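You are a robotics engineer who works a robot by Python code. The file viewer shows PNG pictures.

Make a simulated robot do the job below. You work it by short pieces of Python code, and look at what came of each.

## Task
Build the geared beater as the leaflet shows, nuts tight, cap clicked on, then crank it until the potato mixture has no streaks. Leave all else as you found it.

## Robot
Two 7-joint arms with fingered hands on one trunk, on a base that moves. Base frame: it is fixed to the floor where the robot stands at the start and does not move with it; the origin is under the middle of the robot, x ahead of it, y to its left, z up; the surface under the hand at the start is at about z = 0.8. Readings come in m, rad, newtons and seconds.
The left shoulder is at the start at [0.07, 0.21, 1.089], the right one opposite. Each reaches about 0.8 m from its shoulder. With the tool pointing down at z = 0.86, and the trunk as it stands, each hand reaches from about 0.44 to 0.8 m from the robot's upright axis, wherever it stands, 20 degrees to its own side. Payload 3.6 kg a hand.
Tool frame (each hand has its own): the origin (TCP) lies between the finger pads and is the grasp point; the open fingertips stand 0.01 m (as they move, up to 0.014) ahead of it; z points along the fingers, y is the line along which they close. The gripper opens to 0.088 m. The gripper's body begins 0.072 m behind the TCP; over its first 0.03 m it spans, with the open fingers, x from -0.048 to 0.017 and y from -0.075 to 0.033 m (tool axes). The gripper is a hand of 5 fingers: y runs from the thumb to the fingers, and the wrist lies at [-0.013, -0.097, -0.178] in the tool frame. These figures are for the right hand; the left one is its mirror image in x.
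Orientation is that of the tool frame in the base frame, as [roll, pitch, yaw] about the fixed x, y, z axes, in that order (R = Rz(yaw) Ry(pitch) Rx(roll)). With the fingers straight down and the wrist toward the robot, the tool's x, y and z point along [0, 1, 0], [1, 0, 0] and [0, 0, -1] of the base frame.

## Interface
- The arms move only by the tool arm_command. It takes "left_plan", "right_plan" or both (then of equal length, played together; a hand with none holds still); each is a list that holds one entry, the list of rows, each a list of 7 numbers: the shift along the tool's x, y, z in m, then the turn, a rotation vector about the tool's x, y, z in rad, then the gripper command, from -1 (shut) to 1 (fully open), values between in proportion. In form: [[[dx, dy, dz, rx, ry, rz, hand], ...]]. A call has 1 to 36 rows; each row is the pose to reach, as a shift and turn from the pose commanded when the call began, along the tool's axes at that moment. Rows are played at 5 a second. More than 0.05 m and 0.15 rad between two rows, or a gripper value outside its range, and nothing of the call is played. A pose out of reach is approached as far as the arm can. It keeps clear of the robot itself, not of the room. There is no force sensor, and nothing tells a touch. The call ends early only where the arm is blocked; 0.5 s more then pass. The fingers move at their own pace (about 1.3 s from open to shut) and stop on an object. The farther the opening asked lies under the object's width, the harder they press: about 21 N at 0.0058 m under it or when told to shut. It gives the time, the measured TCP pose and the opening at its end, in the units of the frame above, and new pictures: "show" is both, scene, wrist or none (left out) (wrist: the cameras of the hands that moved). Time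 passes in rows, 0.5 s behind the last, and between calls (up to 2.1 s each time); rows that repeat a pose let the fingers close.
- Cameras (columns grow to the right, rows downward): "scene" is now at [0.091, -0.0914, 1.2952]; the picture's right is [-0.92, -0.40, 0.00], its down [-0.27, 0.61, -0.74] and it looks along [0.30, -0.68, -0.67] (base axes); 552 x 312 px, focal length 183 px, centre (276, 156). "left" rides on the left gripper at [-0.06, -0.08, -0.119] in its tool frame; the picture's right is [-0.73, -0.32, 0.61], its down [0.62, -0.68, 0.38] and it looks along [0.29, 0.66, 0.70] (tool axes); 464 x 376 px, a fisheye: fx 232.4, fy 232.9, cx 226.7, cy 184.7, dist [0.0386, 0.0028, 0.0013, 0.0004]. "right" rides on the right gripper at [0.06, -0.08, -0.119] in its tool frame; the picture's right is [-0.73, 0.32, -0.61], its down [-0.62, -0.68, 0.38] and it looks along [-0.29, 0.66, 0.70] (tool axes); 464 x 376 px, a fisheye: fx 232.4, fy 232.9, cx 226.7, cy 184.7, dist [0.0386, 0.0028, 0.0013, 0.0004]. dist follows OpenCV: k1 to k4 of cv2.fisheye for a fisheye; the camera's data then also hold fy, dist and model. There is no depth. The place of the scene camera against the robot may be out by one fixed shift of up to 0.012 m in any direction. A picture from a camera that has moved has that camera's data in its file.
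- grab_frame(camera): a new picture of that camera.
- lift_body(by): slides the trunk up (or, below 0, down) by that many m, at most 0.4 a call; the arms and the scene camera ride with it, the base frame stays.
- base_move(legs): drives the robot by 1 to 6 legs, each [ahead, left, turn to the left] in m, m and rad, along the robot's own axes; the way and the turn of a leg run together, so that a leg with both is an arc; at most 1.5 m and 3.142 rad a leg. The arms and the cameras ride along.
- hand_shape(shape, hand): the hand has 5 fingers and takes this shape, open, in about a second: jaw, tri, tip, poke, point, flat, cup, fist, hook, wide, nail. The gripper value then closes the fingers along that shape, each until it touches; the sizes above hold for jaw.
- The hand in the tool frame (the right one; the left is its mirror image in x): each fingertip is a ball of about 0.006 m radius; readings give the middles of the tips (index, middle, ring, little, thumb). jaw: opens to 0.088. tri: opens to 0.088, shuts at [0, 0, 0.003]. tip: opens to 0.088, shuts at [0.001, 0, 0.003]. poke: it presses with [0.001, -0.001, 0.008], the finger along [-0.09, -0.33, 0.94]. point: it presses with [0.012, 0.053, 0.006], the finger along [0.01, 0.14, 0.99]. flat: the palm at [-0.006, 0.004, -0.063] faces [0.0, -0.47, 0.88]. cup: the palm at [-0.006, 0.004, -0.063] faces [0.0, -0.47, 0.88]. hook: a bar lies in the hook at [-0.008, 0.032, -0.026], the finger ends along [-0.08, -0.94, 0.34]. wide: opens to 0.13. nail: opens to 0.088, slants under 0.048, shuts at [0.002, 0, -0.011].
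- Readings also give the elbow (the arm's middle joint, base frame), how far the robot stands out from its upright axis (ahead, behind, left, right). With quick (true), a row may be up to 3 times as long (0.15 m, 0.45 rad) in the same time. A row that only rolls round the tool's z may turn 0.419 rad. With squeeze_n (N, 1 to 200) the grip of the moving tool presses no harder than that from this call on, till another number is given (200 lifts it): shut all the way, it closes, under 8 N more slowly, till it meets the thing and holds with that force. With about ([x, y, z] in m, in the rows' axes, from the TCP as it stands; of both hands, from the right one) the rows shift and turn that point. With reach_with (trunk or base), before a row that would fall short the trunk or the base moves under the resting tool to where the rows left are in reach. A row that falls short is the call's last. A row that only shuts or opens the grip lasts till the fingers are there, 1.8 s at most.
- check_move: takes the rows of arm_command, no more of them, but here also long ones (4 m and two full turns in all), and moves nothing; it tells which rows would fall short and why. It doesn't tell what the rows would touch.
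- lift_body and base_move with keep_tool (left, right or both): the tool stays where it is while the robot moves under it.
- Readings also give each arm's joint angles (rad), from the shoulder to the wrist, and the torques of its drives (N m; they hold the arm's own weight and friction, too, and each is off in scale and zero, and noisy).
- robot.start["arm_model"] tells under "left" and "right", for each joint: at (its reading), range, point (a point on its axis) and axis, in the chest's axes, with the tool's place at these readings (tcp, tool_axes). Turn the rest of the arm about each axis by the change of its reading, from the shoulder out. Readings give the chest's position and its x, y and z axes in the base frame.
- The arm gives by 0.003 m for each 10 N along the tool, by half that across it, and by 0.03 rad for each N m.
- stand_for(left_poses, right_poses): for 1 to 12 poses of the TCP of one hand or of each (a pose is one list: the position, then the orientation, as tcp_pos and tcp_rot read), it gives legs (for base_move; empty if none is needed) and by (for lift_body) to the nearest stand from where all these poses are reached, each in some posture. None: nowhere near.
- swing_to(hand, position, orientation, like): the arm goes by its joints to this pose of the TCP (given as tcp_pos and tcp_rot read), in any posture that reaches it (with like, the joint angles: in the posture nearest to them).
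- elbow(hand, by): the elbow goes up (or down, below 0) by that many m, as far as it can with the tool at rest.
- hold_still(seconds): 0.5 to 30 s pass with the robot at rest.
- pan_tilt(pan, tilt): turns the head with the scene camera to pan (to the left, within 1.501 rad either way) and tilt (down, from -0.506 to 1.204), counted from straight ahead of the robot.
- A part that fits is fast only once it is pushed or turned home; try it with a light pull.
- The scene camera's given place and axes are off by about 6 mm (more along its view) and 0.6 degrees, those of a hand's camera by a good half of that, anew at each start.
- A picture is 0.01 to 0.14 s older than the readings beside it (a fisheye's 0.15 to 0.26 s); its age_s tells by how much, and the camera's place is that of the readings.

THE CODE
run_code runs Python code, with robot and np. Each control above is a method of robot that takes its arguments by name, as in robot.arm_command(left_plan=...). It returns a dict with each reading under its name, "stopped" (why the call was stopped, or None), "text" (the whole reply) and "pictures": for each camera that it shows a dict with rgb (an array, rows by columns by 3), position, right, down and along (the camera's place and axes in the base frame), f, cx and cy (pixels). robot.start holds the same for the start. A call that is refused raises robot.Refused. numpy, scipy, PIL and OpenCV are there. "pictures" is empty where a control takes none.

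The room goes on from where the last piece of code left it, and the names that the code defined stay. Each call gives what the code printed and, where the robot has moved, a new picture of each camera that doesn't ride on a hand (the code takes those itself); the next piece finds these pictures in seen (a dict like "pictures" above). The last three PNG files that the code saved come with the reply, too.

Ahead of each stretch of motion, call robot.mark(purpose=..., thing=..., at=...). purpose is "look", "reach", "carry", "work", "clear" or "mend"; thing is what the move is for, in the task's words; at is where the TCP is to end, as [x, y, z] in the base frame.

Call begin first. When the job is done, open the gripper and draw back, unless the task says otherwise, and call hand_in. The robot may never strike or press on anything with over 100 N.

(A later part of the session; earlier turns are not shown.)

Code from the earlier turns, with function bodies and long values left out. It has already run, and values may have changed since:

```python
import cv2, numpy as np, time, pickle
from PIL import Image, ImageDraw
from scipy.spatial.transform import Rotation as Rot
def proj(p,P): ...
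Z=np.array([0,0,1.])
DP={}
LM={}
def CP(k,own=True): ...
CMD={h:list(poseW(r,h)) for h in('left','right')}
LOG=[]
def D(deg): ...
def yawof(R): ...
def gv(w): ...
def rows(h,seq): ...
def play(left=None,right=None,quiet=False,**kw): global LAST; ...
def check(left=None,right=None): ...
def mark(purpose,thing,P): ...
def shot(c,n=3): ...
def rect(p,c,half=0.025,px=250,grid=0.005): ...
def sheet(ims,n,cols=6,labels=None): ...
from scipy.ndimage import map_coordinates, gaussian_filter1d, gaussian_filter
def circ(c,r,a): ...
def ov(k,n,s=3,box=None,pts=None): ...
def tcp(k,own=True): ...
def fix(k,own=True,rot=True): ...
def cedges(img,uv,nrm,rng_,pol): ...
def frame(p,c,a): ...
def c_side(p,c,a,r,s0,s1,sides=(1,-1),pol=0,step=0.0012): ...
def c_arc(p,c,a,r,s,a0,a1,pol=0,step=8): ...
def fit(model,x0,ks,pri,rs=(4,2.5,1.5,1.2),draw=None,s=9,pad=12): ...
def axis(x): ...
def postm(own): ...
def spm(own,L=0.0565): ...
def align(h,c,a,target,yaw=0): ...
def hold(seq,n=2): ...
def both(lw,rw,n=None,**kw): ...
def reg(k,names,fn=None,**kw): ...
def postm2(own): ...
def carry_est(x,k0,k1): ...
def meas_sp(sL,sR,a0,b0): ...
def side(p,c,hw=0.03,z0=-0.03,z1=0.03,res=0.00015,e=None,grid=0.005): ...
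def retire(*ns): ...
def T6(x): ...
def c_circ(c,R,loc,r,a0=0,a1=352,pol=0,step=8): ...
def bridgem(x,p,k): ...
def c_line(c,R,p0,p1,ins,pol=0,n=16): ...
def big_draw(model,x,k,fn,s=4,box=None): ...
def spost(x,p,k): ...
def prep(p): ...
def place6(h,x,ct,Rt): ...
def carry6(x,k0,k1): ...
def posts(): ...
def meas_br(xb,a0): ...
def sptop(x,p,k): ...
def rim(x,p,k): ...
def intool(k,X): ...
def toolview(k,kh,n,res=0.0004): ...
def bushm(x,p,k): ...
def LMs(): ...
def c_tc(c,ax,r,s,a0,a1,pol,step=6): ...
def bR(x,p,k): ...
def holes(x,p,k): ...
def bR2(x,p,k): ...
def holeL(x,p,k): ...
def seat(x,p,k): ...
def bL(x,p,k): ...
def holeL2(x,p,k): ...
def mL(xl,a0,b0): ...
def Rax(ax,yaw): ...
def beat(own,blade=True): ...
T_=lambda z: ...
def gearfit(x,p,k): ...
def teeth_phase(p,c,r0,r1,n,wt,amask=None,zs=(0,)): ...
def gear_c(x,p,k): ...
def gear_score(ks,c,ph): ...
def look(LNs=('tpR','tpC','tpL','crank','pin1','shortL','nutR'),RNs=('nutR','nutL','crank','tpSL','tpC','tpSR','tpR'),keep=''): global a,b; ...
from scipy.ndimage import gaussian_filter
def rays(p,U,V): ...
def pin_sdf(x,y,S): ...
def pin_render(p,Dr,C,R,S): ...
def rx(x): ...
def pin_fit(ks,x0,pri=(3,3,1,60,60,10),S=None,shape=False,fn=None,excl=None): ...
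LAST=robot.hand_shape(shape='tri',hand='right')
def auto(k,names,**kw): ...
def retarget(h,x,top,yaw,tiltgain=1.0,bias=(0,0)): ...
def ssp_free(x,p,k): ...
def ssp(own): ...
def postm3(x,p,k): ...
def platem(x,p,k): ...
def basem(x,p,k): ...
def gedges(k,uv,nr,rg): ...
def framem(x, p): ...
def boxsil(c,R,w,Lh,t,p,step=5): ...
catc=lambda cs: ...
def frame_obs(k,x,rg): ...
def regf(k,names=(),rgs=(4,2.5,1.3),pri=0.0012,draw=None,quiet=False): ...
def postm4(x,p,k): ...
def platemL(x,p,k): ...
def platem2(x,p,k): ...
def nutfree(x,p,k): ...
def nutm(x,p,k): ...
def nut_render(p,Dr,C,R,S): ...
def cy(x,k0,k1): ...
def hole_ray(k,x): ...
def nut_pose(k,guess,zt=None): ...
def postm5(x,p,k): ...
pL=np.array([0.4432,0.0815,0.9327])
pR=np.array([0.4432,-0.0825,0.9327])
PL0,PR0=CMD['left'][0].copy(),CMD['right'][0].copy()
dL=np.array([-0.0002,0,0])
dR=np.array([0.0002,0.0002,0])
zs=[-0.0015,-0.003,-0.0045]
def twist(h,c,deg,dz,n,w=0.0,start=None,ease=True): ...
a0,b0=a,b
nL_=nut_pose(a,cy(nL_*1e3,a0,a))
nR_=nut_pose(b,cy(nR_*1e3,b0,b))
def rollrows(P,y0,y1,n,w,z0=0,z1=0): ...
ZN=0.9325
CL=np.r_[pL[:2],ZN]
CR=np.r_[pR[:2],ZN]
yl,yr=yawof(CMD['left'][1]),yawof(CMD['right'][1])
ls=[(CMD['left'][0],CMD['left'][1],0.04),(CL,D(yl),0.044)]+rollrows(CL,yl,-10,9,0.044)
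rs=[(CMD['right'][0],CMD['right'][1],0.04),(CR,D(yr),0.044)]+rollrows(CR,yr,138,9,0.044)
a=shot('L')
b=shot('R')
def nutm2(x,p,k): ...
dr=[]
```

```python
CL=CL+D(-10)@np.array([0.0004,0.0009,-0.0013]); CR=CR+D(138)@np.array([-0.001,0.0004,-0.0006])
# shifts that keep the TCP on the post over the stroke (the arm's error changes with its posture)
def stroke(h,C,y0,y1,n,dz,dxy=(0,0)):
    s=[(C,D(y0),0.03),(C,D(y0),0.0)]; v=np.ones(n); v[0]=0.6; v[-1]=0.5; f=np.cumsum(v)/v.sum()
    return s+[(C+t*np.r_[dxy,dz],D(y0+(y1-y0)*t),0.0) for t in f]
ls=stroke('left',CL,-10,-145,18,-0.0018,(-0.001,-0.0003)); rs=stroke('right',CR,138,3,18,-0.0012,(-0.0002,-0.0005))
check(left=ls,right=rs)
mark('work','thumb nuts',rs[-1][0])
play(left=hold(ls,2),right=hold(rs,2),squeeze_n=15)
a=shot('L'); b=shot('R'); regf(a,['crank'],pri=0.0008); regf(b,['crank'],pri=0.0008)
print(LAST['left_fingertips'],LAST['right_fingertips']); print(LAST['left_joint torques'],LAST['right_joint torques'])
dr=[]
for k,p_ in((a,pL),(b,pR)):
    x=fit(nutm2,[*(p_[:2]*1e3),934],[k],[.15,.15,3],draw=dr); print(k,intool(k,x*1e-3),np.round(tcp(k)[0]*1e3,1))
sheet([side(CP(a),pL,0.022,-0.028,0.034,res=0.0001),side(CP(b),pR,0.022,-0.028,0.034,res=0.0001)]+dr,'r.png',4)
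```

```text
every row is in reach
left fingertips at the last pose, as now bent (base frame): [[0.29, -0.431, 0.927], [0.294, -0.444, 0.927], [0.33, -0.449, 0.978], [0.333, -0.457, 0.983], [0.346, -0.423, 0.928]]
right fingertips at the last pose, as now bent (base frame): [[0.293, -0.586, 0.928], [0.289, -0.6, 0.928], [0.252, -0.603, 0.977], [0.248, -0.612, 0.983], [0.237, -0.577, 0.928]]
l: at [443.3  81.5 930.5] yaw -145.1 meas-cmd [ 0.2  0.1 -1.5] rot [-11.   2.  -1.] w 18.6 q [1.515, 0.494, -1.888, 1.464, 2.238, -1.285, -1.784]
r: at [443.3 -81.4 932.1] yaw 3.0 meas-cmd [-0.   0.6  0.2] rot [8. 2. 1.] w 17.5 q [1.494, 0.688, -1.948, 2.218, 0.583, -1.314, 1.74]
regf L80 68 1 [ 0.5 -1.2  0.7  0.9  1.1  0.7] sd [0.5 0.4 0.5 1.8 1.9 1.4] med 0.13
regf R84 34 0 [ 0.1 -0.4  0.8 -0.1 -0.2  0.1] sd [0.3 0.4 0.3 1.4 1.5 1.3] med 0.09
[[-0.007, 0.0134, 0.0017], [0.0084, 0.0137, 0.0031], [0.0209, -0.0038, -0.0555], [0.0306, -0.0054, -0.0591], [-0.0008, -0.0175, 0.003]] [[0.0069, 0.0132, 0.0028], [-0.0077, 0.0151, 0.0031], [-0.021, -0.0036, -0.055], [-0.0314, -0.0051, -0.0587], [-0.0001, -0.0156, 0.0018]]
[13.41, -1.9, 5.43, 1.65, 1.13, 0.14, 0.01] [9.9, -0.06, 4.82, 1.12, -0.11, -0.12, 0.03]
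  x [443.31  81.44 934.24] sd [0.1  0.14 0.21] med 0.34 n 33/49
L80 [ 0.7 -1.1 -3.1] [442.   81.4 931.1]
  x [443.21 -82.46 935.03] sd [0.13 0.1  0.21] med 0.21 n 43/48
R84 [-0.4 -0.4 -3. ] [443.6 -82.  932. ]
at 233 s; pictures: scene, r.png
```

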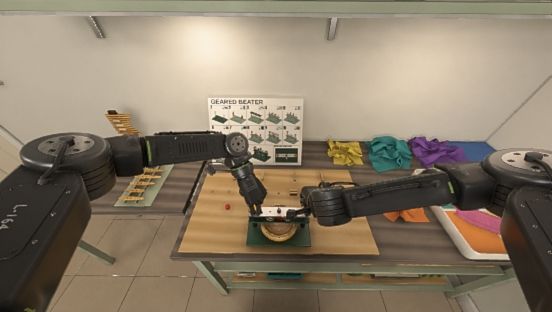

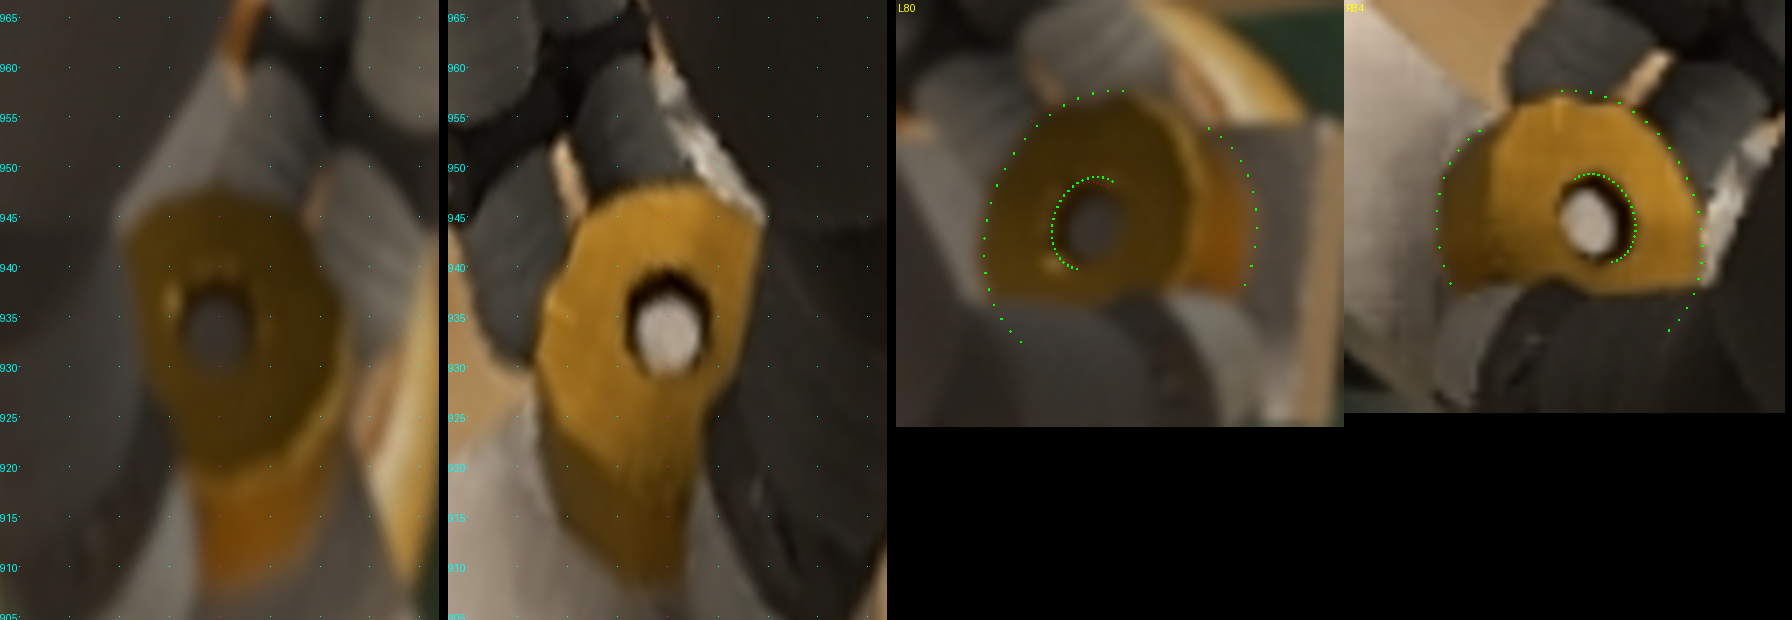

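```python
def cycle(dzc,sq=15,n=13,yl=(-10,-145),yr=(138,3),dzl=-0.0016,dzr=-0.001):
    global CL,CR,a,b
    CL=CL+[0,0,dzc]; CR=CR+[0,0,dzc]; out={}
    for h,C,(y0,y1),dz,dxy in(('left',CL,yl,dzl,(-0.0006,-0.0003)),('right',CR,yr,dzr,(-0.0002,-0.0005))):
        yc=yawof(CMD[h][1]); s=[(CMD[h][0],CMD[h][1],0.038),(C,D(yc),0.042)]+rollrows(C,yc,y0,9,0.042)
        s[-1]=(s[-1][0],s[-1][1],0.036)
        out[h]=hold(s+stroke(h,C,y0,y1,n,dz,dxy),2)
    mark('work','thumb nuts',out['right'][-1][0])
    play(**out,squeeze_n=sq)
    a=shot('L'); b=shot('R'); regf(a,['crank'],pri=0.0008); regf(b,['crank'],pri=0.0008)
    print(LAST['left_fingertips'],LAST['right_fingertips']); print(LAST['left_joint torques'],LAST['right_joint torques'])
    for k,p_ in((a,pL),(b,pR)):
        x=fit(nutm2,[*(p_[:2]*1e3),933.5],[k],[.15,.15,3]); print(k,intool(k,x*1e-3),np.round(tcp(k)[0]*1e3,1))
    sheet([side(CP(a),pL,0.022,-0.028,0.024,res=0.0001),side(CP(b),pR,0.022,-0.028,0.024,res=0.0001),side(CP(b),pL,0.022,-0.028,0.024,res=0.0001)],'r.png',4)
try: cycle(-0.0008)
except robot.Refused as e:
    print('refused',e); cycle(0,n=18)
```

```text
l: at [444.  81. 931.] yaw -144.9 meas-cmd [ 0.4 -0.4 -0.4] rot [-8. -5.  1.] w 21.7 q [1.518, 0.494, -1.895, 1.471, 2.234, -1.271, -1.78]
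r: at [443.8 -81.2 931.9] yaw 2.9 meas-cmd [0.4 0.8 0.6] rot [10. -3. -1.] w 17.5 q [1.461, 0.696, -1.918, 2.222, 0.565, -1.33, 1.726]
regf L81 68 1 [-0.2 -0.1 -0.2  2.6  3.2  0.1] sd [0.6 0.5 0.5 2.1 2.3 1.3] med 0.09
regf R85 33 0 [-0.   0.4  0.3  0.7 -0.   0.2] sd [0.3 0.5 0.3 1.7 1.5 1.3] med 0.07
[[-0.0087, 0.0137, 0.0018], [0.0067, 0.0146, 0.0018], [0.0209, -0.0038, -0.0555], [0.0306, -0.0054, -0.0591], [-0.0019, -0.0167, 0.0023]] [[0.0085, 0.012, 0.0033], [-0.0084, 0.0141, 0.0035], [-0.021, -0.0036, -0.055], [-0.0314, -0.0051, -0.0587], [-0.0005, -0.0176, 0.0019]]
[13.82, -1.72, 6.15, 1.55, 1.07, 0.12, 0.05] [8.79, -0.71, 4.29, 3.21, 0.59, 0.1, 0.08]
  x [443.43  81.4  933.76] sd [0.1  0.14 0.21] med 0.22 n 33/39
L81 [-0.1 -0.3 -3.3] [443.3  81.1 930.4]
  x [443.21 -82.45 934.58] sd [0.14 0.1  0.21] med 0.40 n 39/47
R85 [-0.6 -0.7 -2.7] [443.9 -81.7 931.8]
at 241 s; pictures: scene, r.png
```

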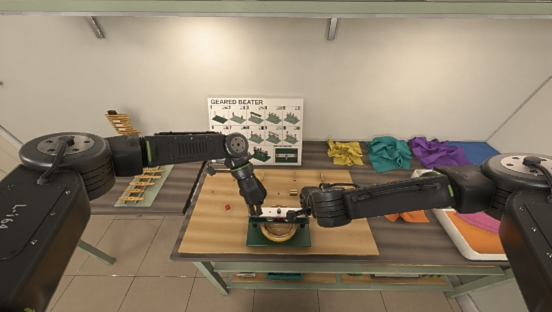

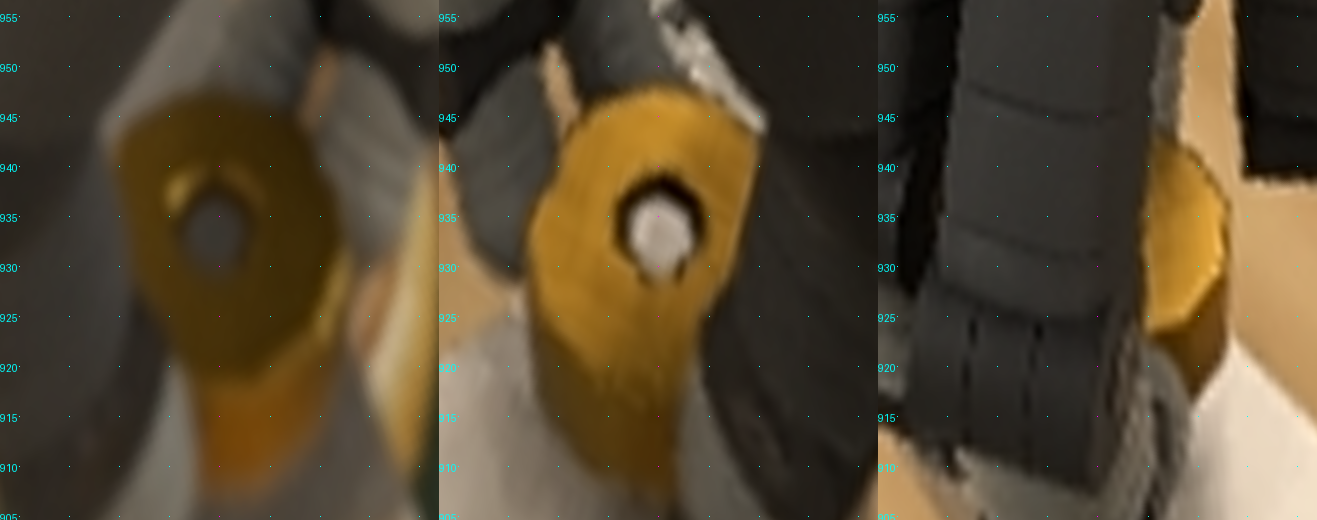

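```python
YL=(5,-160); YR=(160,-5)
def cycle(dzc,sq=15,n=12,yl=YL,yr=YR,dzl=-0.0006,dzr=-0.0004,hands=('left','right')):
    global CL,CR,a,b
    CL=CL+[0,0,dzc]; CR=CR+[0,0,dzc]; out={}
    for h,C,(y0,y1),dz,dxy in(('left',CL,yl,dzl,(-0.0006,-0.0003)),('right',CR,yr,dzr,(-0.0002,-0.0005))):
        if h not in hands: continue
        yc=yawof(CMD[h][1]); s=[(CMD[h][0],CMD[h][1],0.038)]+rollrows(C,yc,y0,10,0.042)
        s[-1]=(s[-1][0],s[-1][1],0.036)
        out[h]=hold(s+stroke(h,C,y0,y1,n,dz,dxy),2)
    c=robot.check_move(**{h+'_plan':[rows(h,s)] for h,s in out.items()})
    if not c['text'].startswith('every row'): print(c['text']); return
    mark('work','thumb nuts',out[hands[-1]][-1][0])
    play(**out,squeeze_n=sq)
    a=shot('L'); b=shot('R'); regf(a,['crank'],pri=0.0008); regf(b,['crank'],pri=0.0008)
    print(LAST['left_fingertips'],LAST['right_fingertips']); print(LAST['left_joint torques'],LAST['right_joint torques'])
    for k,p_ in((a,pL),(b,pR)):
        x=fit(nutm2,[*(p_[:2]*1e3),933.5],[k],[.15,.15,3]); print(k,intool(k,x*1e-3),np.round(tcp(k)[0]*1e3,1))
    sheet([side(CP(a),pL,0.022,-0.028,0.024,res=0.0001),side(CP(b),pR,0.022,-0.028,0.024,res=0.0001),side(CP(b),pL,0.022,-0.028,0.024,res=0.0001)],'r.png',4)
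cycle(-0.0003)
```

```text
l: at [442.9  82.3 931.4] yaw -159.7 meas-cmd [-0.7  0.9 -0.7] rot [-10.   1.   6.] w 21.0 q [1.595, 0.389, -2.018, 1.396, 2.316, -1.367, -2.028]
r: at [445.3 -84.6 931.4] yaw -5.1 meas-cmd [ 2.  -2.6 -0.2] rot [ 7. -4. -3.] w 15.0 q [1.56, 0.618, -2.016, 2.208, 0.628, -1.388, 1.925]
regf L82 96 1 [ 1.2  0.4 -0.4  0.5  5.5  1.4] sd [0.6 0.3 0.4 1.4 2.5 1.4] med 0.10
regf R86 20 0 [ 0.   1.8  0.1  0.6 -0.2  1.6] sd [0.4 0.6 0.7 1.8 1.5 2.1] med 0.14
[[-0.0062, 0.0139, 0.0031], [0.0077, 0.015, 0.0022], [0.0213, -0.0034, -0.0551], [0.0306, -0.0054, -0.0591], [-0.0012, -0.0152, 0.0016]] [[0.0076, 0.0141, 0.0035], [-0.0086, 0.0122, 0.0034], [-0.021, -0.0036, -0.055], [-0.0314, -0.0051, -0.0587], [0.0013, -0.0173, 0.0022]]
[13.86, -3.19, 6.45, 1.71, 1.71, 0.3, -0.1] [9.53, -3.29, 6.75, 2.84, -0.3, 1.32, 0.24]
  x [443.36  81.4  933.08] sd [0.11 0.13 0.24] med 0.44 n 24/37
L82 [ 0.2 -0.2 -2.3] [443.1  81.5 930.8]
  x [443.28 -82.38 933.35] sd [0.13 0.11 0.21] med 0.40 n 33/54
R86 [ 1.4 -1.3 -2.3] [444.4 -83.9 931. ]
at 249 s; pictures: scene, r.png
```

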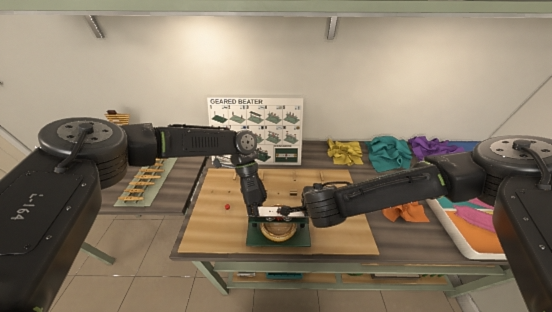

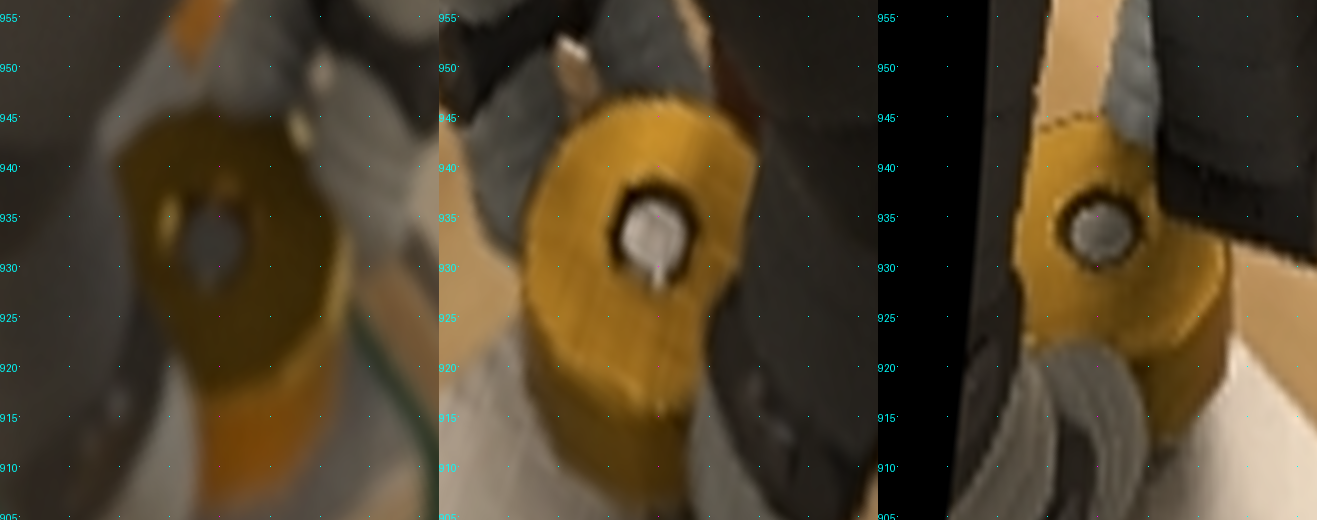

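```python
dr=[]
for k in (a,b):
    DP[k]=np.zeros(6); regf(k,[],pri=0.003,rgs=(8,5,2.5,1.3),draw=dr)
sheet(dr,'d.png',2)
pts={'pL':pL,'pR':pR,'g':np.array([0.4428,-0.0009,0.945]),'bL':np.array([0.443,0.0268,0.92]),'bR':np.array([0.443,-0.028,0.92]),'crank':LM['crank'],'cap':LM['cap']}
for k in (a,b): DP[k+'_']=DP[k]; DP[k]=np.zeros(6)
sheet([ov(a,None,2,pts=pts),ov(b,None,2,pts=pts)],'ab.png',2)
```

```text
regf L82 96 0 [ 1.7  0.5 -0.6 -0.1  8.2  2.2] sd [0.7 0.7 0.7 3.1 2.7 1.5] med 0.09
regf R86 20 0 [-0.3  1.4  0.4  2.2 -1.7  3.9] sd [1.  1.7 0.9 5.8 5.6 2.9] med 0.07
at 249 s; pictures: d.png, ab.png
```

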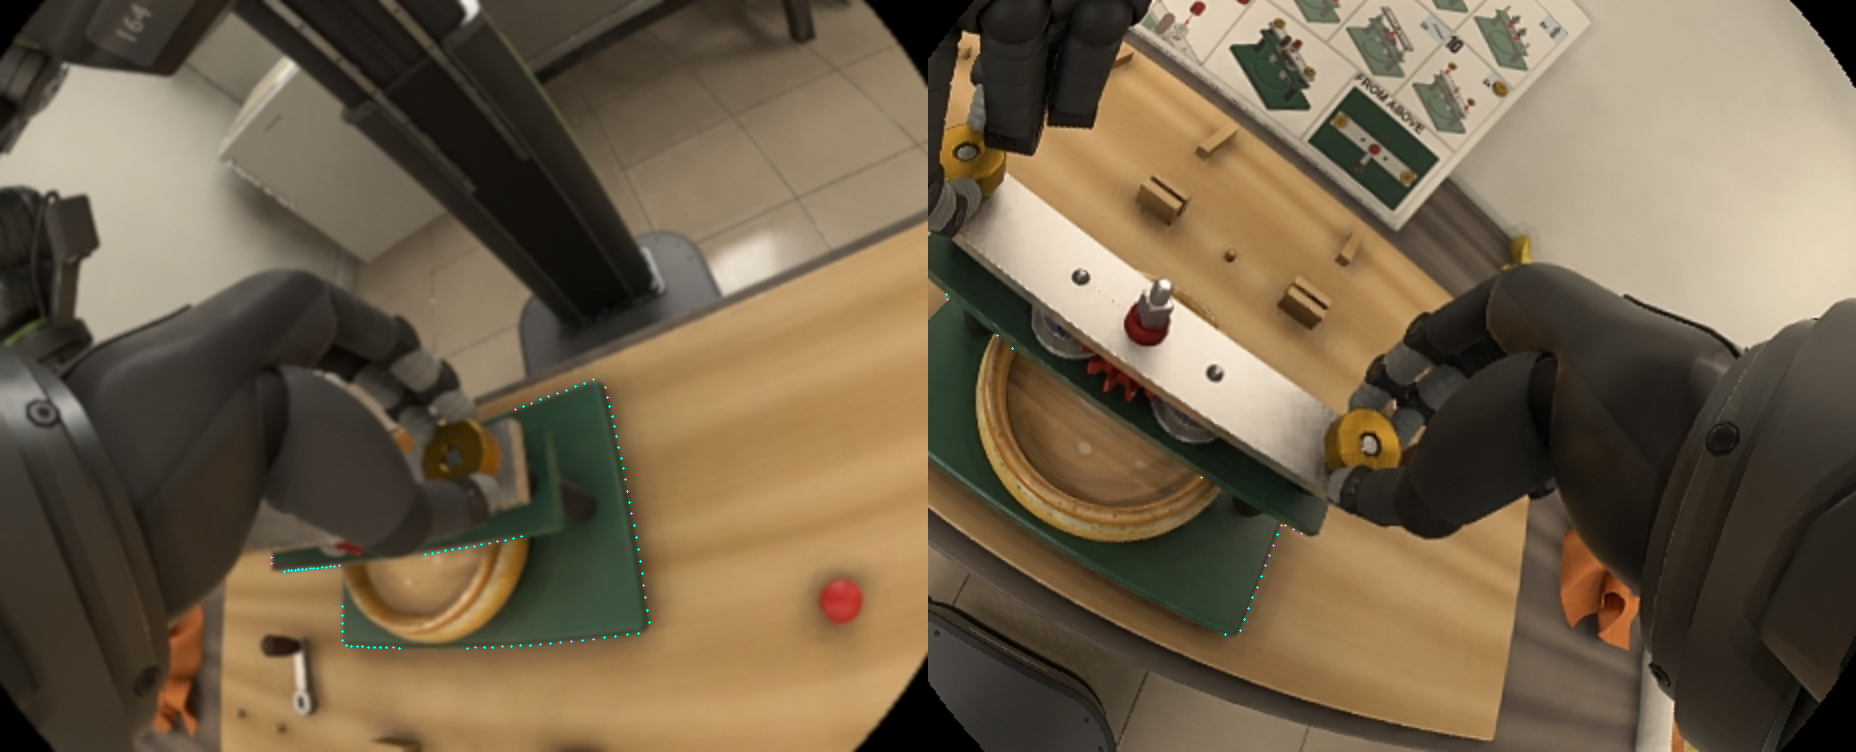

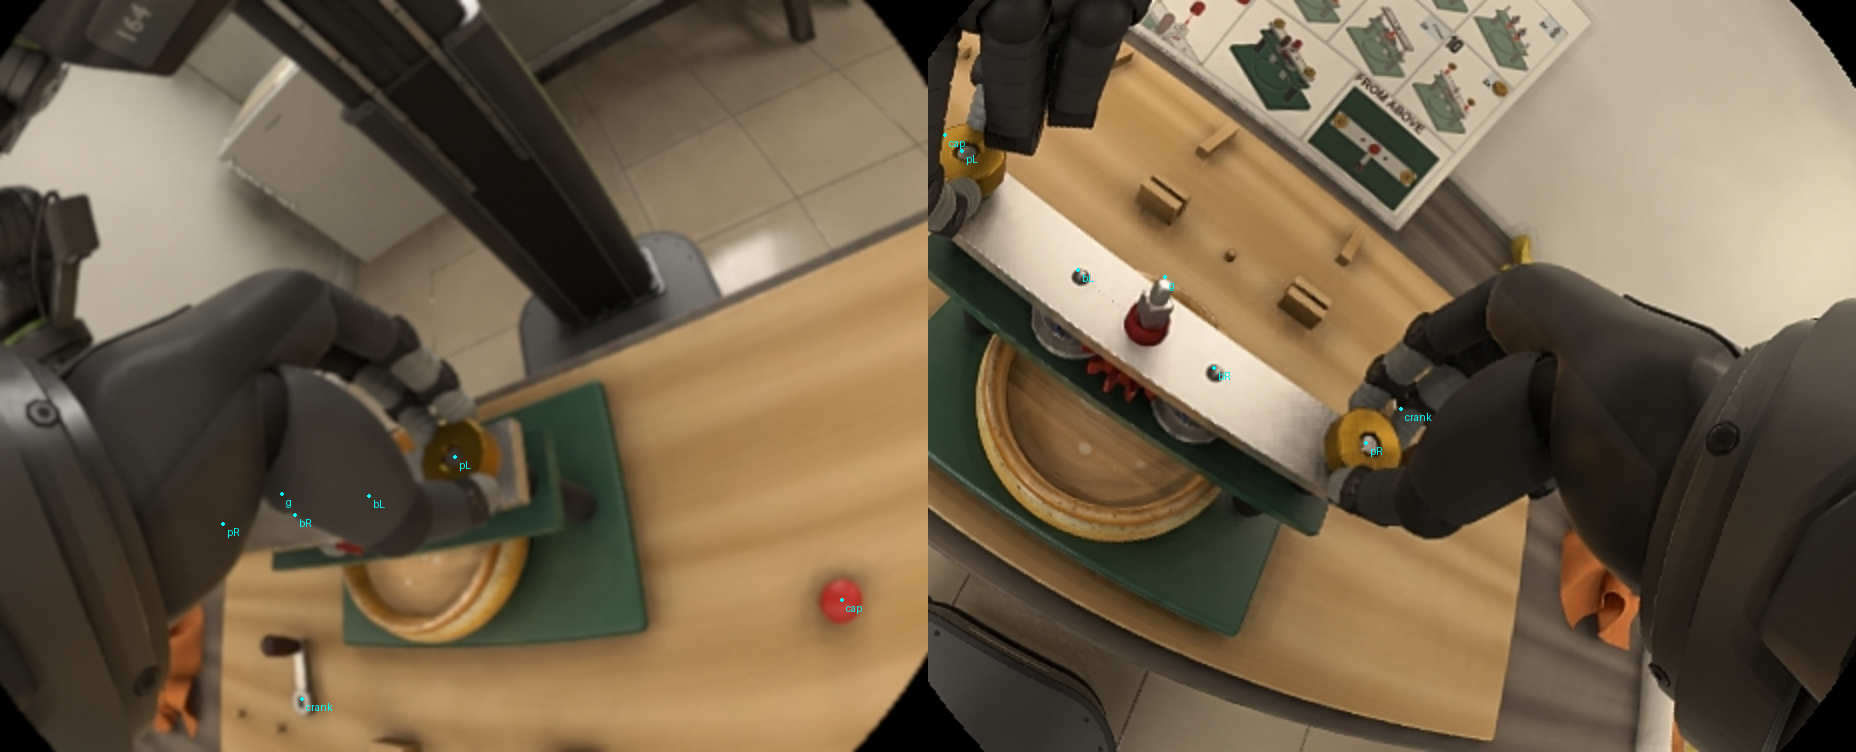

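```python
for k in (a,b): DP[k]=DP.pop(k+'_')
def nut_phase(k,pc_,z,draw=None):
    p=CP(k); c=np.r_[pc_[:2],z]; an=np.radians(np.arange(0,360,3.)); rgb=p['rgb'].astype(float)
    yel=gaussian_filter(np.clip((rgb[...,0]-rgb[...,2]*1.6)/(rgb[...,0]+25),-0.2,0.7),0.3)*200; lum=rgb[...,1]
    v=p['position']-c; av=np.arctan2(v[1],v[0]); rel=np.degrees((an-av+np.pi)%(2*np.pi)-np.pi)
    rs_=np.arange(0.0105,0.0156,0.0001); res=[]
    for nm,zz,m,img in(('far',0,abs(rel)>85,yel),('nearT',0,abs(rel)<80,lum),('nearB',-0.0087,abs(rel)<80,yel)):
        pr=np.array([map_coordinates(img,proj(p,circ(c+[0,0,zz],r,an))[:,::-1].T,order=3,mode='nearest') for r in rs_])
        g=-gaussian_filter1d(pr,2.5,axis=0,order=1); j=g[3:-3].argmax(0)+3; st=g[j,np.arange(len(an))]; r=rs_[j]*1e3
        ok=m&(st>0.35*np.median(st[m]))&(st>0.6)
        if ok.sum()<15: continue
        A=np.stack([np.ones(len(an)),np.cos(an),np.sin(an),np.cos(12*an),np.sin(12*an)],1); w=ok*1.0
        for it in range(6):
            s=np.linalg.lstsq(np.r_[A*w[:,None],np.diag([0,.3,.3,0,0])],np.r_[r*w,np.zeros(5)],rcond=None)[0]; e=r-A@s; w=ok/np.sqrt(1+(e/0.2)**2)*(abs(e)<0.8+3/(1+it)**2)
        res.append((nm,round(float(np.hypot(s[3],s[4])),2),round(float(np.degrees(np.arctan2(s[4],s[3]))/12%30),1),int((w>0.5).sum())))
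    return res
for k,z in [('R81',936.3),('R82',935.6),('R83',937.5),('R84',935),('R85',934.5),('R86',933.6)]: print(k,nut_phase(k,pR,z*1e-3))
for k,z in [('L77',936.3),('L78',935),('L79',935.3),('L80',934.3),('L81',933.8),('L82',933.1)]: print(k,nut_phase(k,pL,z*1e-3))
ims=[rect(CP(k),np.r_[pR[:2],z*1e-3],0.017,320,0) for k,z in [('R81',936.3),('R82',935.6),('R83',937.5),('R84',935),('R85',934.5),('R86',933.6)]]+[rect(CP(k),np.r_[pL[:2],z*1e-3],0.017,320,0) for k,z in [('L77',936.3),('L78',935),('L79',935.3),('L80',934.3),('L81',933.8),('L82',933.1)]]
sheet([Image.fromarray(np.clip(np.array(i)*1.5,0,255).astype(np.uint8)) for i in ims],'r.png',6)
```

```text
R81 [('far', 0.31, 20.7, 26), ('nearB', 0.11, 25.8, 27)]
R82 [('far', 0.38, 21.4, 33), ('nearT', 0.17, 24.3, 26), ('nearB', 0.21, 22.6, 29)]
R83 [('far', 0.12, 23.3, 61), ('nearT', 0.52, 20.8, 20), ('nearB', 0.15, 21.0, 48)]
R84 [('far', 0.15, 21.0, 27), ('nearT', 0.29, 8.7, 24), ('nearB', 0.18, 10.5, 28)]
R85 [('far', 0.36, 25.7, 34), ('nearT', 0.23, 3.9, 22), ('nearB', 0.22, 0.8, 29)]
R86 [('far', 0.16, 8.6, 41), ('nearT', 0.04, 18.8, 25), ('nearB', 0.25, 10.0, 28)]
L77 [('far', 0.3, 28.5, 35), ('nearT', 0.2, 12.0, 30), ('nearB', 0.16, 8.9, 31)]
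L78 [('far', 0.26, 28.1, 31), ('nearT', 0.14, 23.6, 23), ('nearB', 0.14, 3.2, 28)]
L79 [('far', 0.13, 21.4, 43), ('nearT', 0.09, 25.4, 35), ('nearB', 0.17, 27.8, 46)]
L80 [('far', 0.24, 15.2, 41), ('nearT', 0.07, 17.4, 21), ('nearB', 0.17, 10.3, 25)]
L81 [('far', 0.14, 27.9, 43), ('nearT', 0.22, 29.7, 20), ('nearB', 0.04, 3.0, 28)]
L82 [('far', 0.31, 28.2, 32), ('nearT', 0.18, 21.8, 20), ('nearB', 0.13, 21.1, 30)]
at 249 s; pictures: r.png
```

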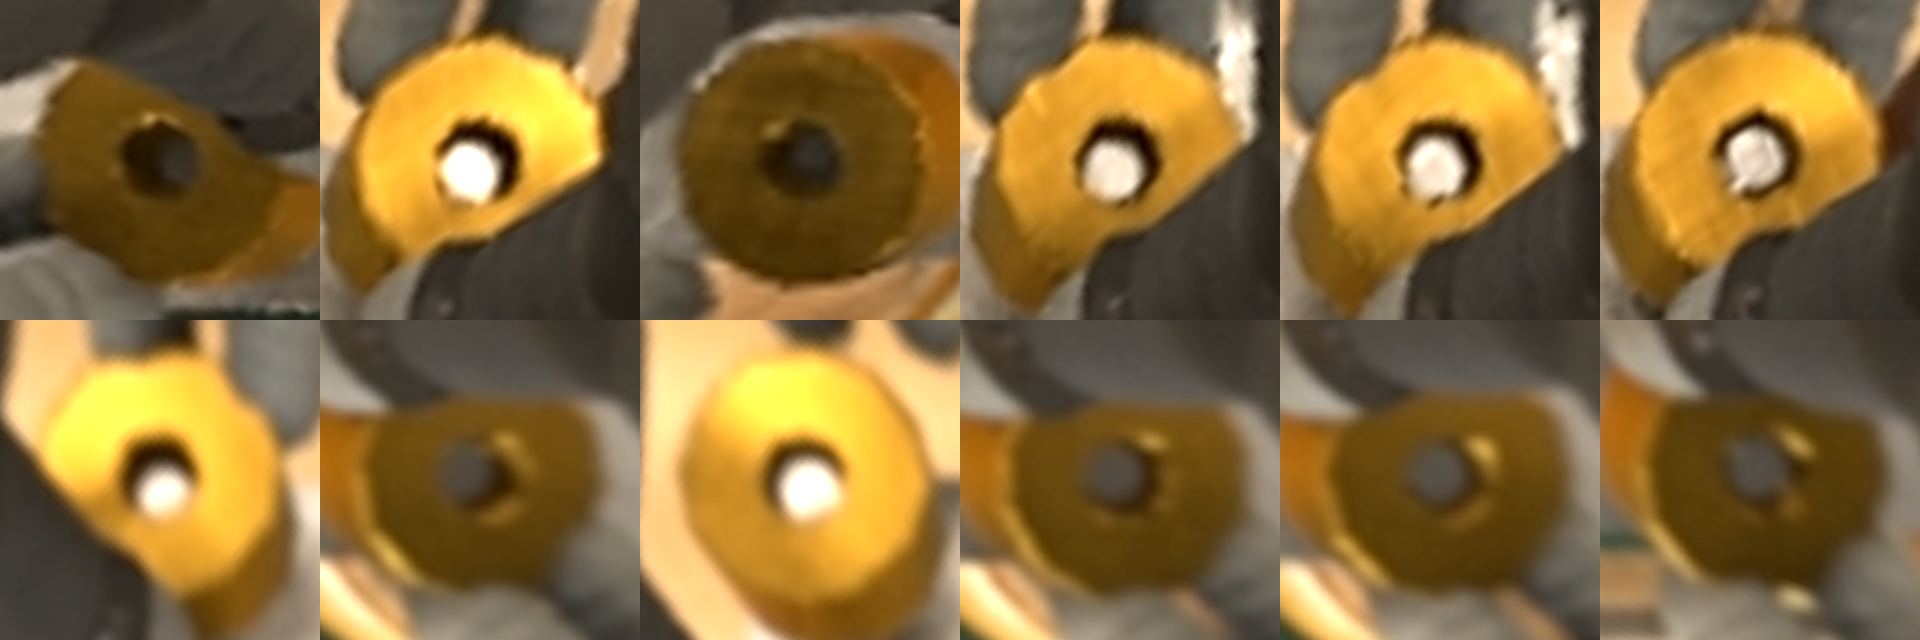

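```python
def grain(k,pc_,z,show=None):
    p=CP(k); N=160; res=0.0002; im=np.array(rect(p,np.r_[pc_[:2],z],N*res/2,N,0)).astype(float); yy,xx=np.mgrid[:N,:N]; r=np.hypot(xx-N/2,yy-N/2)*res
    yel=(im[...,0]-im[...,2]*1.6)/(im[...,0]+25); m=((r>0.0058)&(r<0.0115)&(yel>0.35)).astype(float)
    from scipy.ndimage import binary_erosion
    m=binary_erosion(m>0,iterations=3).astype(float); g=np.log(im[...,0]+im[...,1]+5)
    hp=(g-gaussian_filter(g*m,5)/(gaussian_filter(m,5)+1e-6))*m
    F=np.abs(np.fft.fftshift(np.fft.fft2(hp*gaussian_filter(m,2),(512,512))))**2; fy,fx=np.mgrid[-256:256,-256:256]/512/0.2; fr=np.hypot(fx,fy)
    an=np.degrees(np.arctan2(-fx,-fy))%180; band=(fr>0.25)&(fr<0.7)  # W angle of the wave normal
    h=np.array([F[band&(np.abs((an-t+90)%180-90)<4)].sum() for t in range(0,180,2)]); j=h.argmax()
    if show is not None: show.append(Image.fromarray(np.clip(128+hp*2500,0,255).astype(np.uint8)).resize((320,320),Image.BICUBIC).convert('RGB'))
    return 2*j,round(h.max()/np.median(h),1)
sh=[]
for k,z in [('R81',936.3),('R82',935.6),('R83',937.5),('R84',935),('R85',934.5),('R86',933.6)]: print(k,grain(k,pR,z*1e-3,sh))
for k,z in [('L77',936.3),('L78',935),('L79',935.3),('L80',934.3),('L81',933.8),('L82',933.1)]: print(k,grain(k,pL,z*1e-3,sh))
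sheet(sh,'r.png',6)
```

```text
R81 (np.int64(142), np.float64(2.6))
R82 (np.int64(16), np.float64(15.9))
R83 (np.int64(0), np.float64(4.6))
R84 (np.int64(34), np.float64(5.2))
R85 (np.int64(46), np.float64(2.7))
R86 (np.int64(34), np.float64(6.3))
L77 (np.int64(136), np.float64(29.0))
L78 (np.int64(126), np.float64(5.6))
L79 (np.int64(138), np.float64(2.3))
L80 (np.int64(120), np.float64(3.8))
L81 (np.int64(132), np.float64(7.5))
L82 (np.int64(138), np.float64(12.9))
at 249 s; pictures: r.png
```

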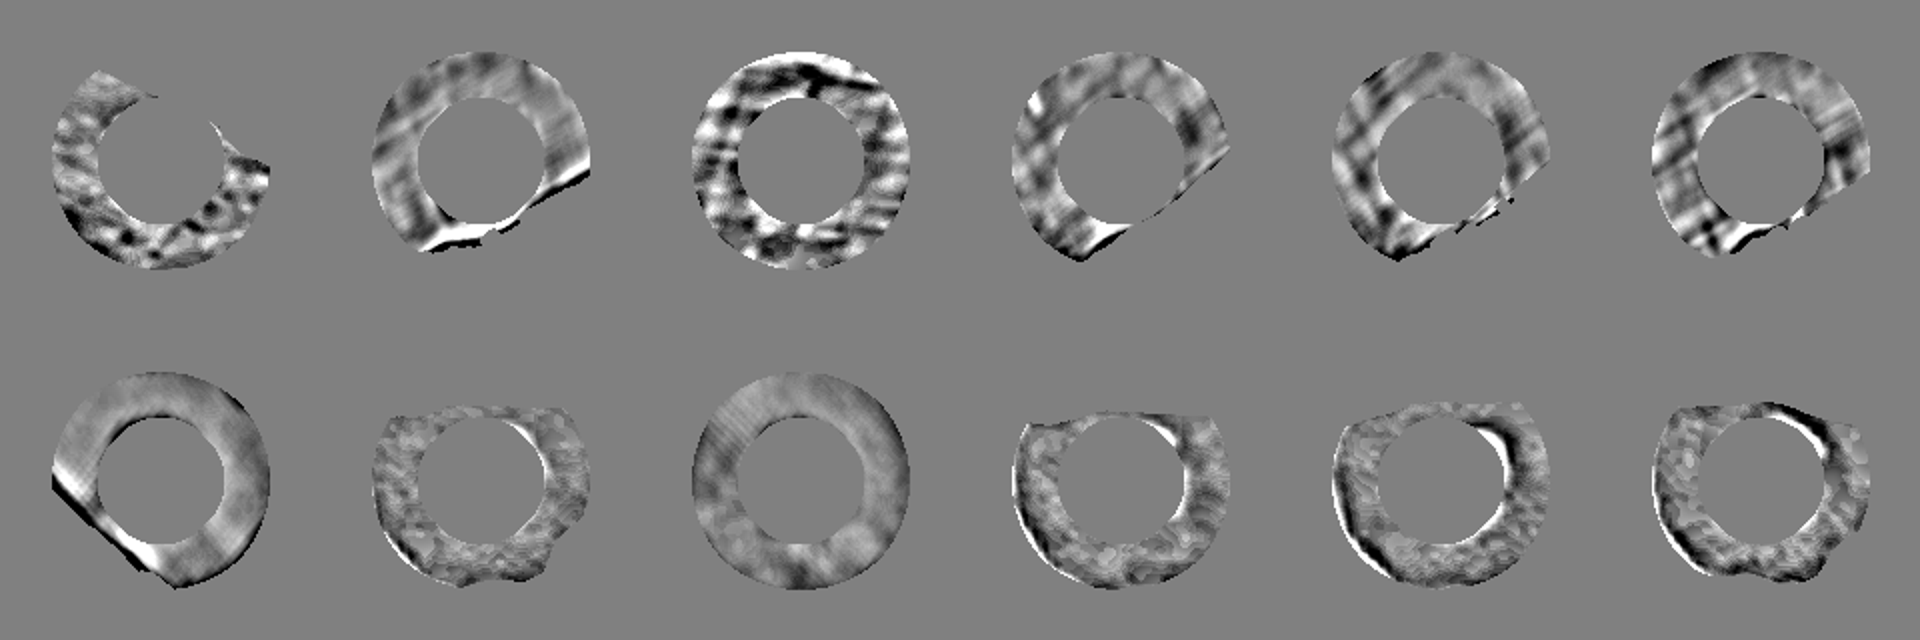

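```python
def back(hands=('left','right'),y0s=None):
    global a,b
    y0s=y0s or dict(left=YL[0],right=YR[0]); out={}
    for h in hands:
        C=CL if h=='left' else CR
        yc=yawof(CMD[h][1]); out[h]=hold([(CMD[h][0],CMD[h][1],0.038)]+rollrows(C,yc,y0s[h],10,0.04),2)
    mark('work','thumb nuts',out[hands[-1]][-1][0]); play(**out)
    a=shot('L'); b=shot('R'); regf(a,['crank'],pri=0.0008); regf(b,['crank'],pri=0.0008); ims=[]; res={}
    for k,p_ in((a,pL),(b,pR)):
        x=fit(nutm2,[*(p_[:2]*1e3),933],[k],[.15,.15,3]); res[k[0]]=intool(k,x*1e-3); print(k,res[k[0]],np.round(tcp(k)[0]*1e3,1),nut_phase(k,p_,x[2]*1e-3))
        ims.append(Image.fromarray(np.clip(np.array(rect(CP(k),x*1e-3,0.017,500,0))*1.5,0,255).astype(np.uint8)))
    sheet(ims+[side(CP(a),pR,0.022,-0.028,0.022,res=0.0001)],'r.png',3); return res
CL=CL+[0,0,-0.0005]; CR=CR+[0,0,-0.0005]
it=back()
```

```text
l: at [444.3  81.7 932.4] yaw 5.1 meas-cmd [ 0.1 -0.1  0.2] rot [-8. -9.  1.] w 40.3 q [1.559, 0.569, -2.004, 2.189, 0.641, -1.395, 1.929]
r: at [444.  -81.5 930.8] yaw 160.2 meas-cmd [ 0.5 -0.  -0.7] rot [8. 2. 3.] w 39.2 q [1.621, 0.421, -2.049, 1.419, 2.335, -1.356, -2.042]
regf L83 33 0 [ -0.1   1.   -0.3   0.9  -0.7 -21.2] sd [0.3 0.6 0.4 2.1 1.8 2.1] med 0.12
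regf R87 66 0 [ 0.3  0.1 -0.4 -1.6  1.7 -9.5] sd [0.6 0.5 0.6 2.  2.2 1.6] med 0.19
  x [443.35  81.26 934.39] sd [0.12 0.11 0.21] med 0.33 n 33/48
L83 [-0.1 -0.6 -3.5] [444.   81.3 930.9] [('far', 0.08, 26.7, 63), ('nearT', 0.24, 22.1, 29), ('nearB', 0.19, 26.3, 53)]
  x [443.31 -82.45 934.24] sd [0.12 0.13 0.2 ] med 0.33 n 36/48
R87 [ 2.3 -0.7 -3.4] [443.5 -80.  930.8] [('far', 0.18, 10.5, 58), ('nearT', 0.25, 15.7, 18), ('nearB', 0.17, 13.1, 48)]
at 254 s; pictures: scene, r.png
```

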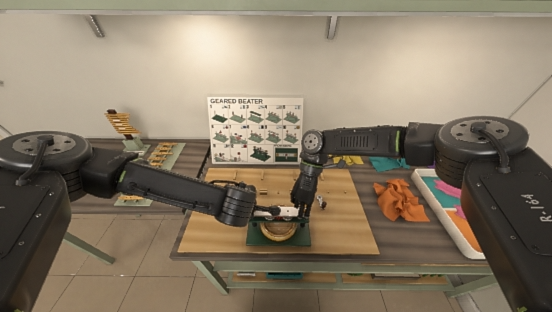

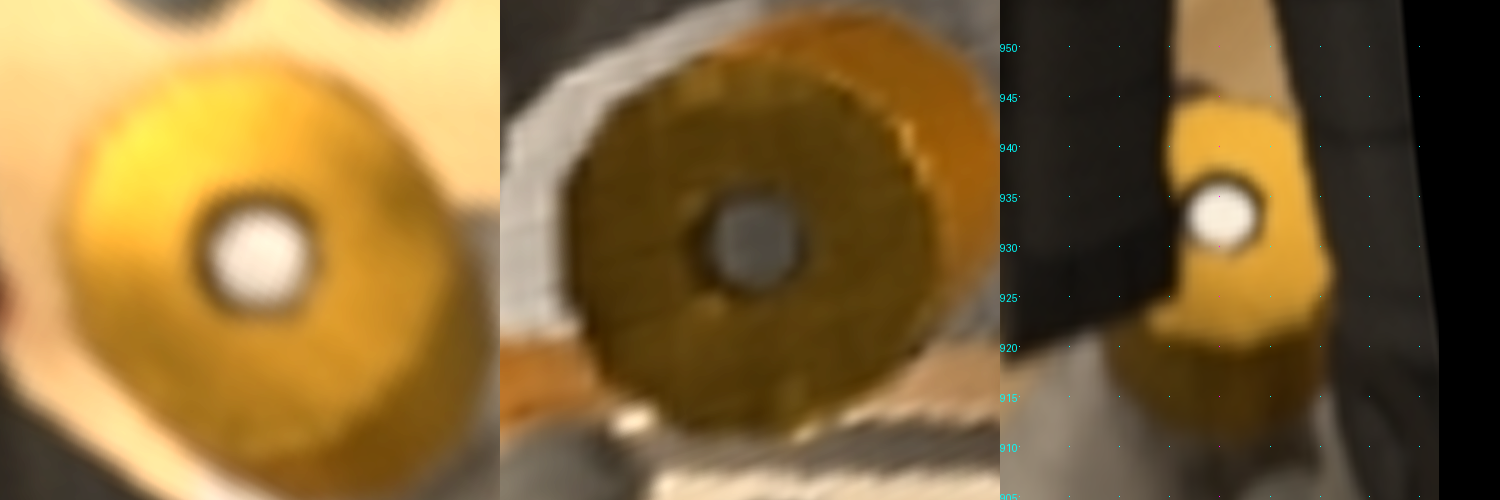

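```python
def nutlook():
    global a,b
    a=shot('L'); b=shot('R'); regf(a,['crank'],pri=0.0008); regf(b,['crank'],pri=0.0008); ims=[]; res={}
    for k,p_ in((a,pL),(b,pR)):
        x=fit(nutm2,[*(p_[:2]*1e3),933],[k],[.15,.15,3]); res[k[0]]=intool(k,x*1e-3); print(k,res[k[0]],np.round(tcp(k)[0]*1e3,1),nut_phase(k,p_,x[2]*1e-3))
        ims.append(Image.fromarray(np.clip(np.array(rect(CP(k),x*1e-3,0.017,500,0))*1.5,0,255).astype(np.uint8)))
    sheet(ims+[side(CP(a),pR,0.022,-0.028,0.022,res=0.0001)],'r.png',3); return res
it=nutlook()
```

```text
regf L84 32 0 [ -0.1   0.9  -0.1   1.1  -0.2 -20.5] sd [0.3 0.7 0.4 2.2 1.5 2.1] med 0.10
regf R88 69 0 [ 0.2  0.1 -0.5 -1.4  1.5 -9.5] sd [0.5 0.5 0.6 1.9 2.  1.6] med 0.17
  x [443.32  81.3  934.36] sd [0.12 0.11 0.21] med 0.34 n 34/48
L84 [ 0.  -0.5 -3.4] [443.8  81.3 931. ] [('far', 0.06, 24.6, 61), ('nearT', 0.2, 23.0, 30), ('nearB', 0.16, 26.3, 54)]
  x [443.3  -82.46 934.2 ] sd [0.12 0.13 0.2 ] med 0.37 n 36/48
R88 [ 2.3 -0.7 -3.4] [443.5 -80.  930.8] [('far', 0.17, 9.9, 58), ('nearT', 0.19, 14.2, 17), ('nearB', 0.22, 13.4, 49)]
at 254 s; pictures: r.png
```

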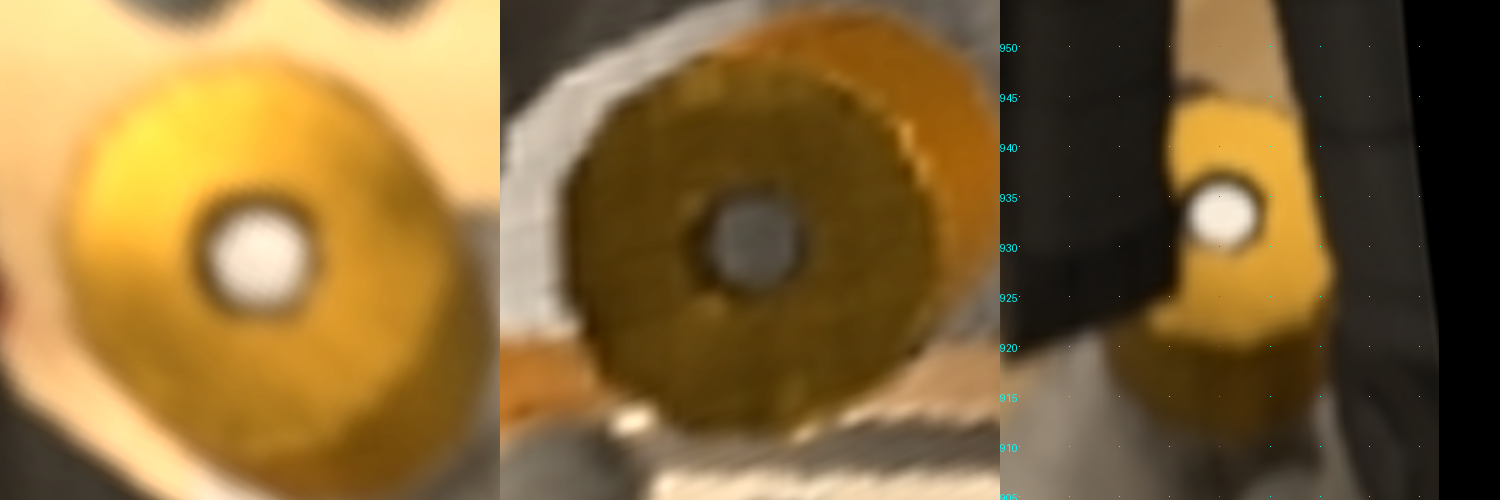

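```python
OFF=dict(left=(np.array([-0.0003,0.0002,0.0003]),np.array([-0.0006,-0.0006,-0.0003])),right=(np.array([-0.0002,-0.002,0.0003]),np.array([-0.0006,0.0003,-0.0003])))
def fwd(hands=('left','right'),sq=15,n=12,ys=None):
    ys=ys or dict(left=YL,right=YR); out={}
    for h in hands:
        C=CL if h=='left' else CR; o0,o1=OFF[h]; d=o1-o0
        out[h]=hold(stroke(h,C+o0,*ys[h],n,d[2],d[:2]),2)
    mark('work','thumb nuts',out[hands[-1]][-1][0]); play(**out,squeeze_n=sq)
    print(LAST['left_fingertips'],LAST['right_fingertips']); print(LAST['left_joint torques'],LAST['right_joint torques'])
def back(hands=('left','right'),y0s=None):
    y0s=y0s or dict(left=YL[0],right=YR[0]); out={}
    for h in hands:
        C=CL if h=='left' else CR; yc=yawof(CMD[h][1]); P=CMD[h][0]; T=C+OFF[h][0]
        rr=rollrows(C,yc,y0s[h],10,0.04)
        out[h]=hold([(P,CMD[h][1],0.038)]+[(P+(T-P)*(i+1)/10,R_,w_) for i,(_,R_,w_) in enumerate(rr)],1)
    mark('work','thumb nuts',out[hands[-1]][-1][0]); play(**out)
fwd()
it=nutlook()
```

```text
l: at [442.2  79.3 930.6] yaw -160.0 meas-cmd [-1.3 -1.8 -1.3] rot [-10.   6.  -0.] w 18.2 q [1.604, 0.38, -2.026, 1.393, 2.33, -1.37, -2.032]
r: at [444.4 -81.5 930.5] yaw -5.1 meas-cmd [ 1.5 -0.3 -0.7] rot [ 9. -1. -3.] w 16.0 q [1.564, 0.613, -2.011, 2.213, 0.635, -1.396, 1.93]
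[[-0.0076, 0.0133, 0.0029], [0.007, 0.0131, 0.0028], [0.0209, -0.0038, -0.055], [0.0314, -0.0045, -0.0588], [-0.0003, -0.0169, 0.0018]] [[0.0081, 0.0126, 0.0032], [-0.007, 0.0147, 0.0047], [-0.0207, -0.0043, -0.0553], [-0.0306, -0.0042, -0.0589], [-0.0001, -0.0161, 0.0013]]
[14.3, 0.04, 4.35, 0.18, 0.67, -0.71, 0.01] [9.95, -0.71, 4.7, 2.21, 0.29, -0.08, 0.07]
regf L85 91 1 [-1.   2.1 -0.2  0.1  6.8 21.3] sd [0.7 0.4 0.4 1.4 2.7 1.7] med 0.14
regf R89 17 0 [-0.1  0.   0.9  0.2  0.   0.4] sd [0.4 0.4 0.5 1.4 1.5 1.7] med 0.22
  x [443.38  81.39 933.19] sd [0.13 0.14 0.24] med 0.51 n 16/29
L85 [-1.8 -0.7 -2.5] [443.4  79.4 930.7] [('far', 0.09, 18.4, 45), ('nearT', 0.06, 16.1, 19), ('nearB', 0.21, 9.6, 32)]
  x [443.05 -82.7  934.71] sd [0.13 0.11 0.21] med 0.30 n 38/48
R89 [-0.4 -0.7 -3.2] [443.8 -82.4 931.5] [('far', 0.27, 13.9, 34), ('nearT', 0.22, 3.7, 26), ('nearB', 0.16, 5.3, 27)]
at 258 s; pictures: scene, r.png
```

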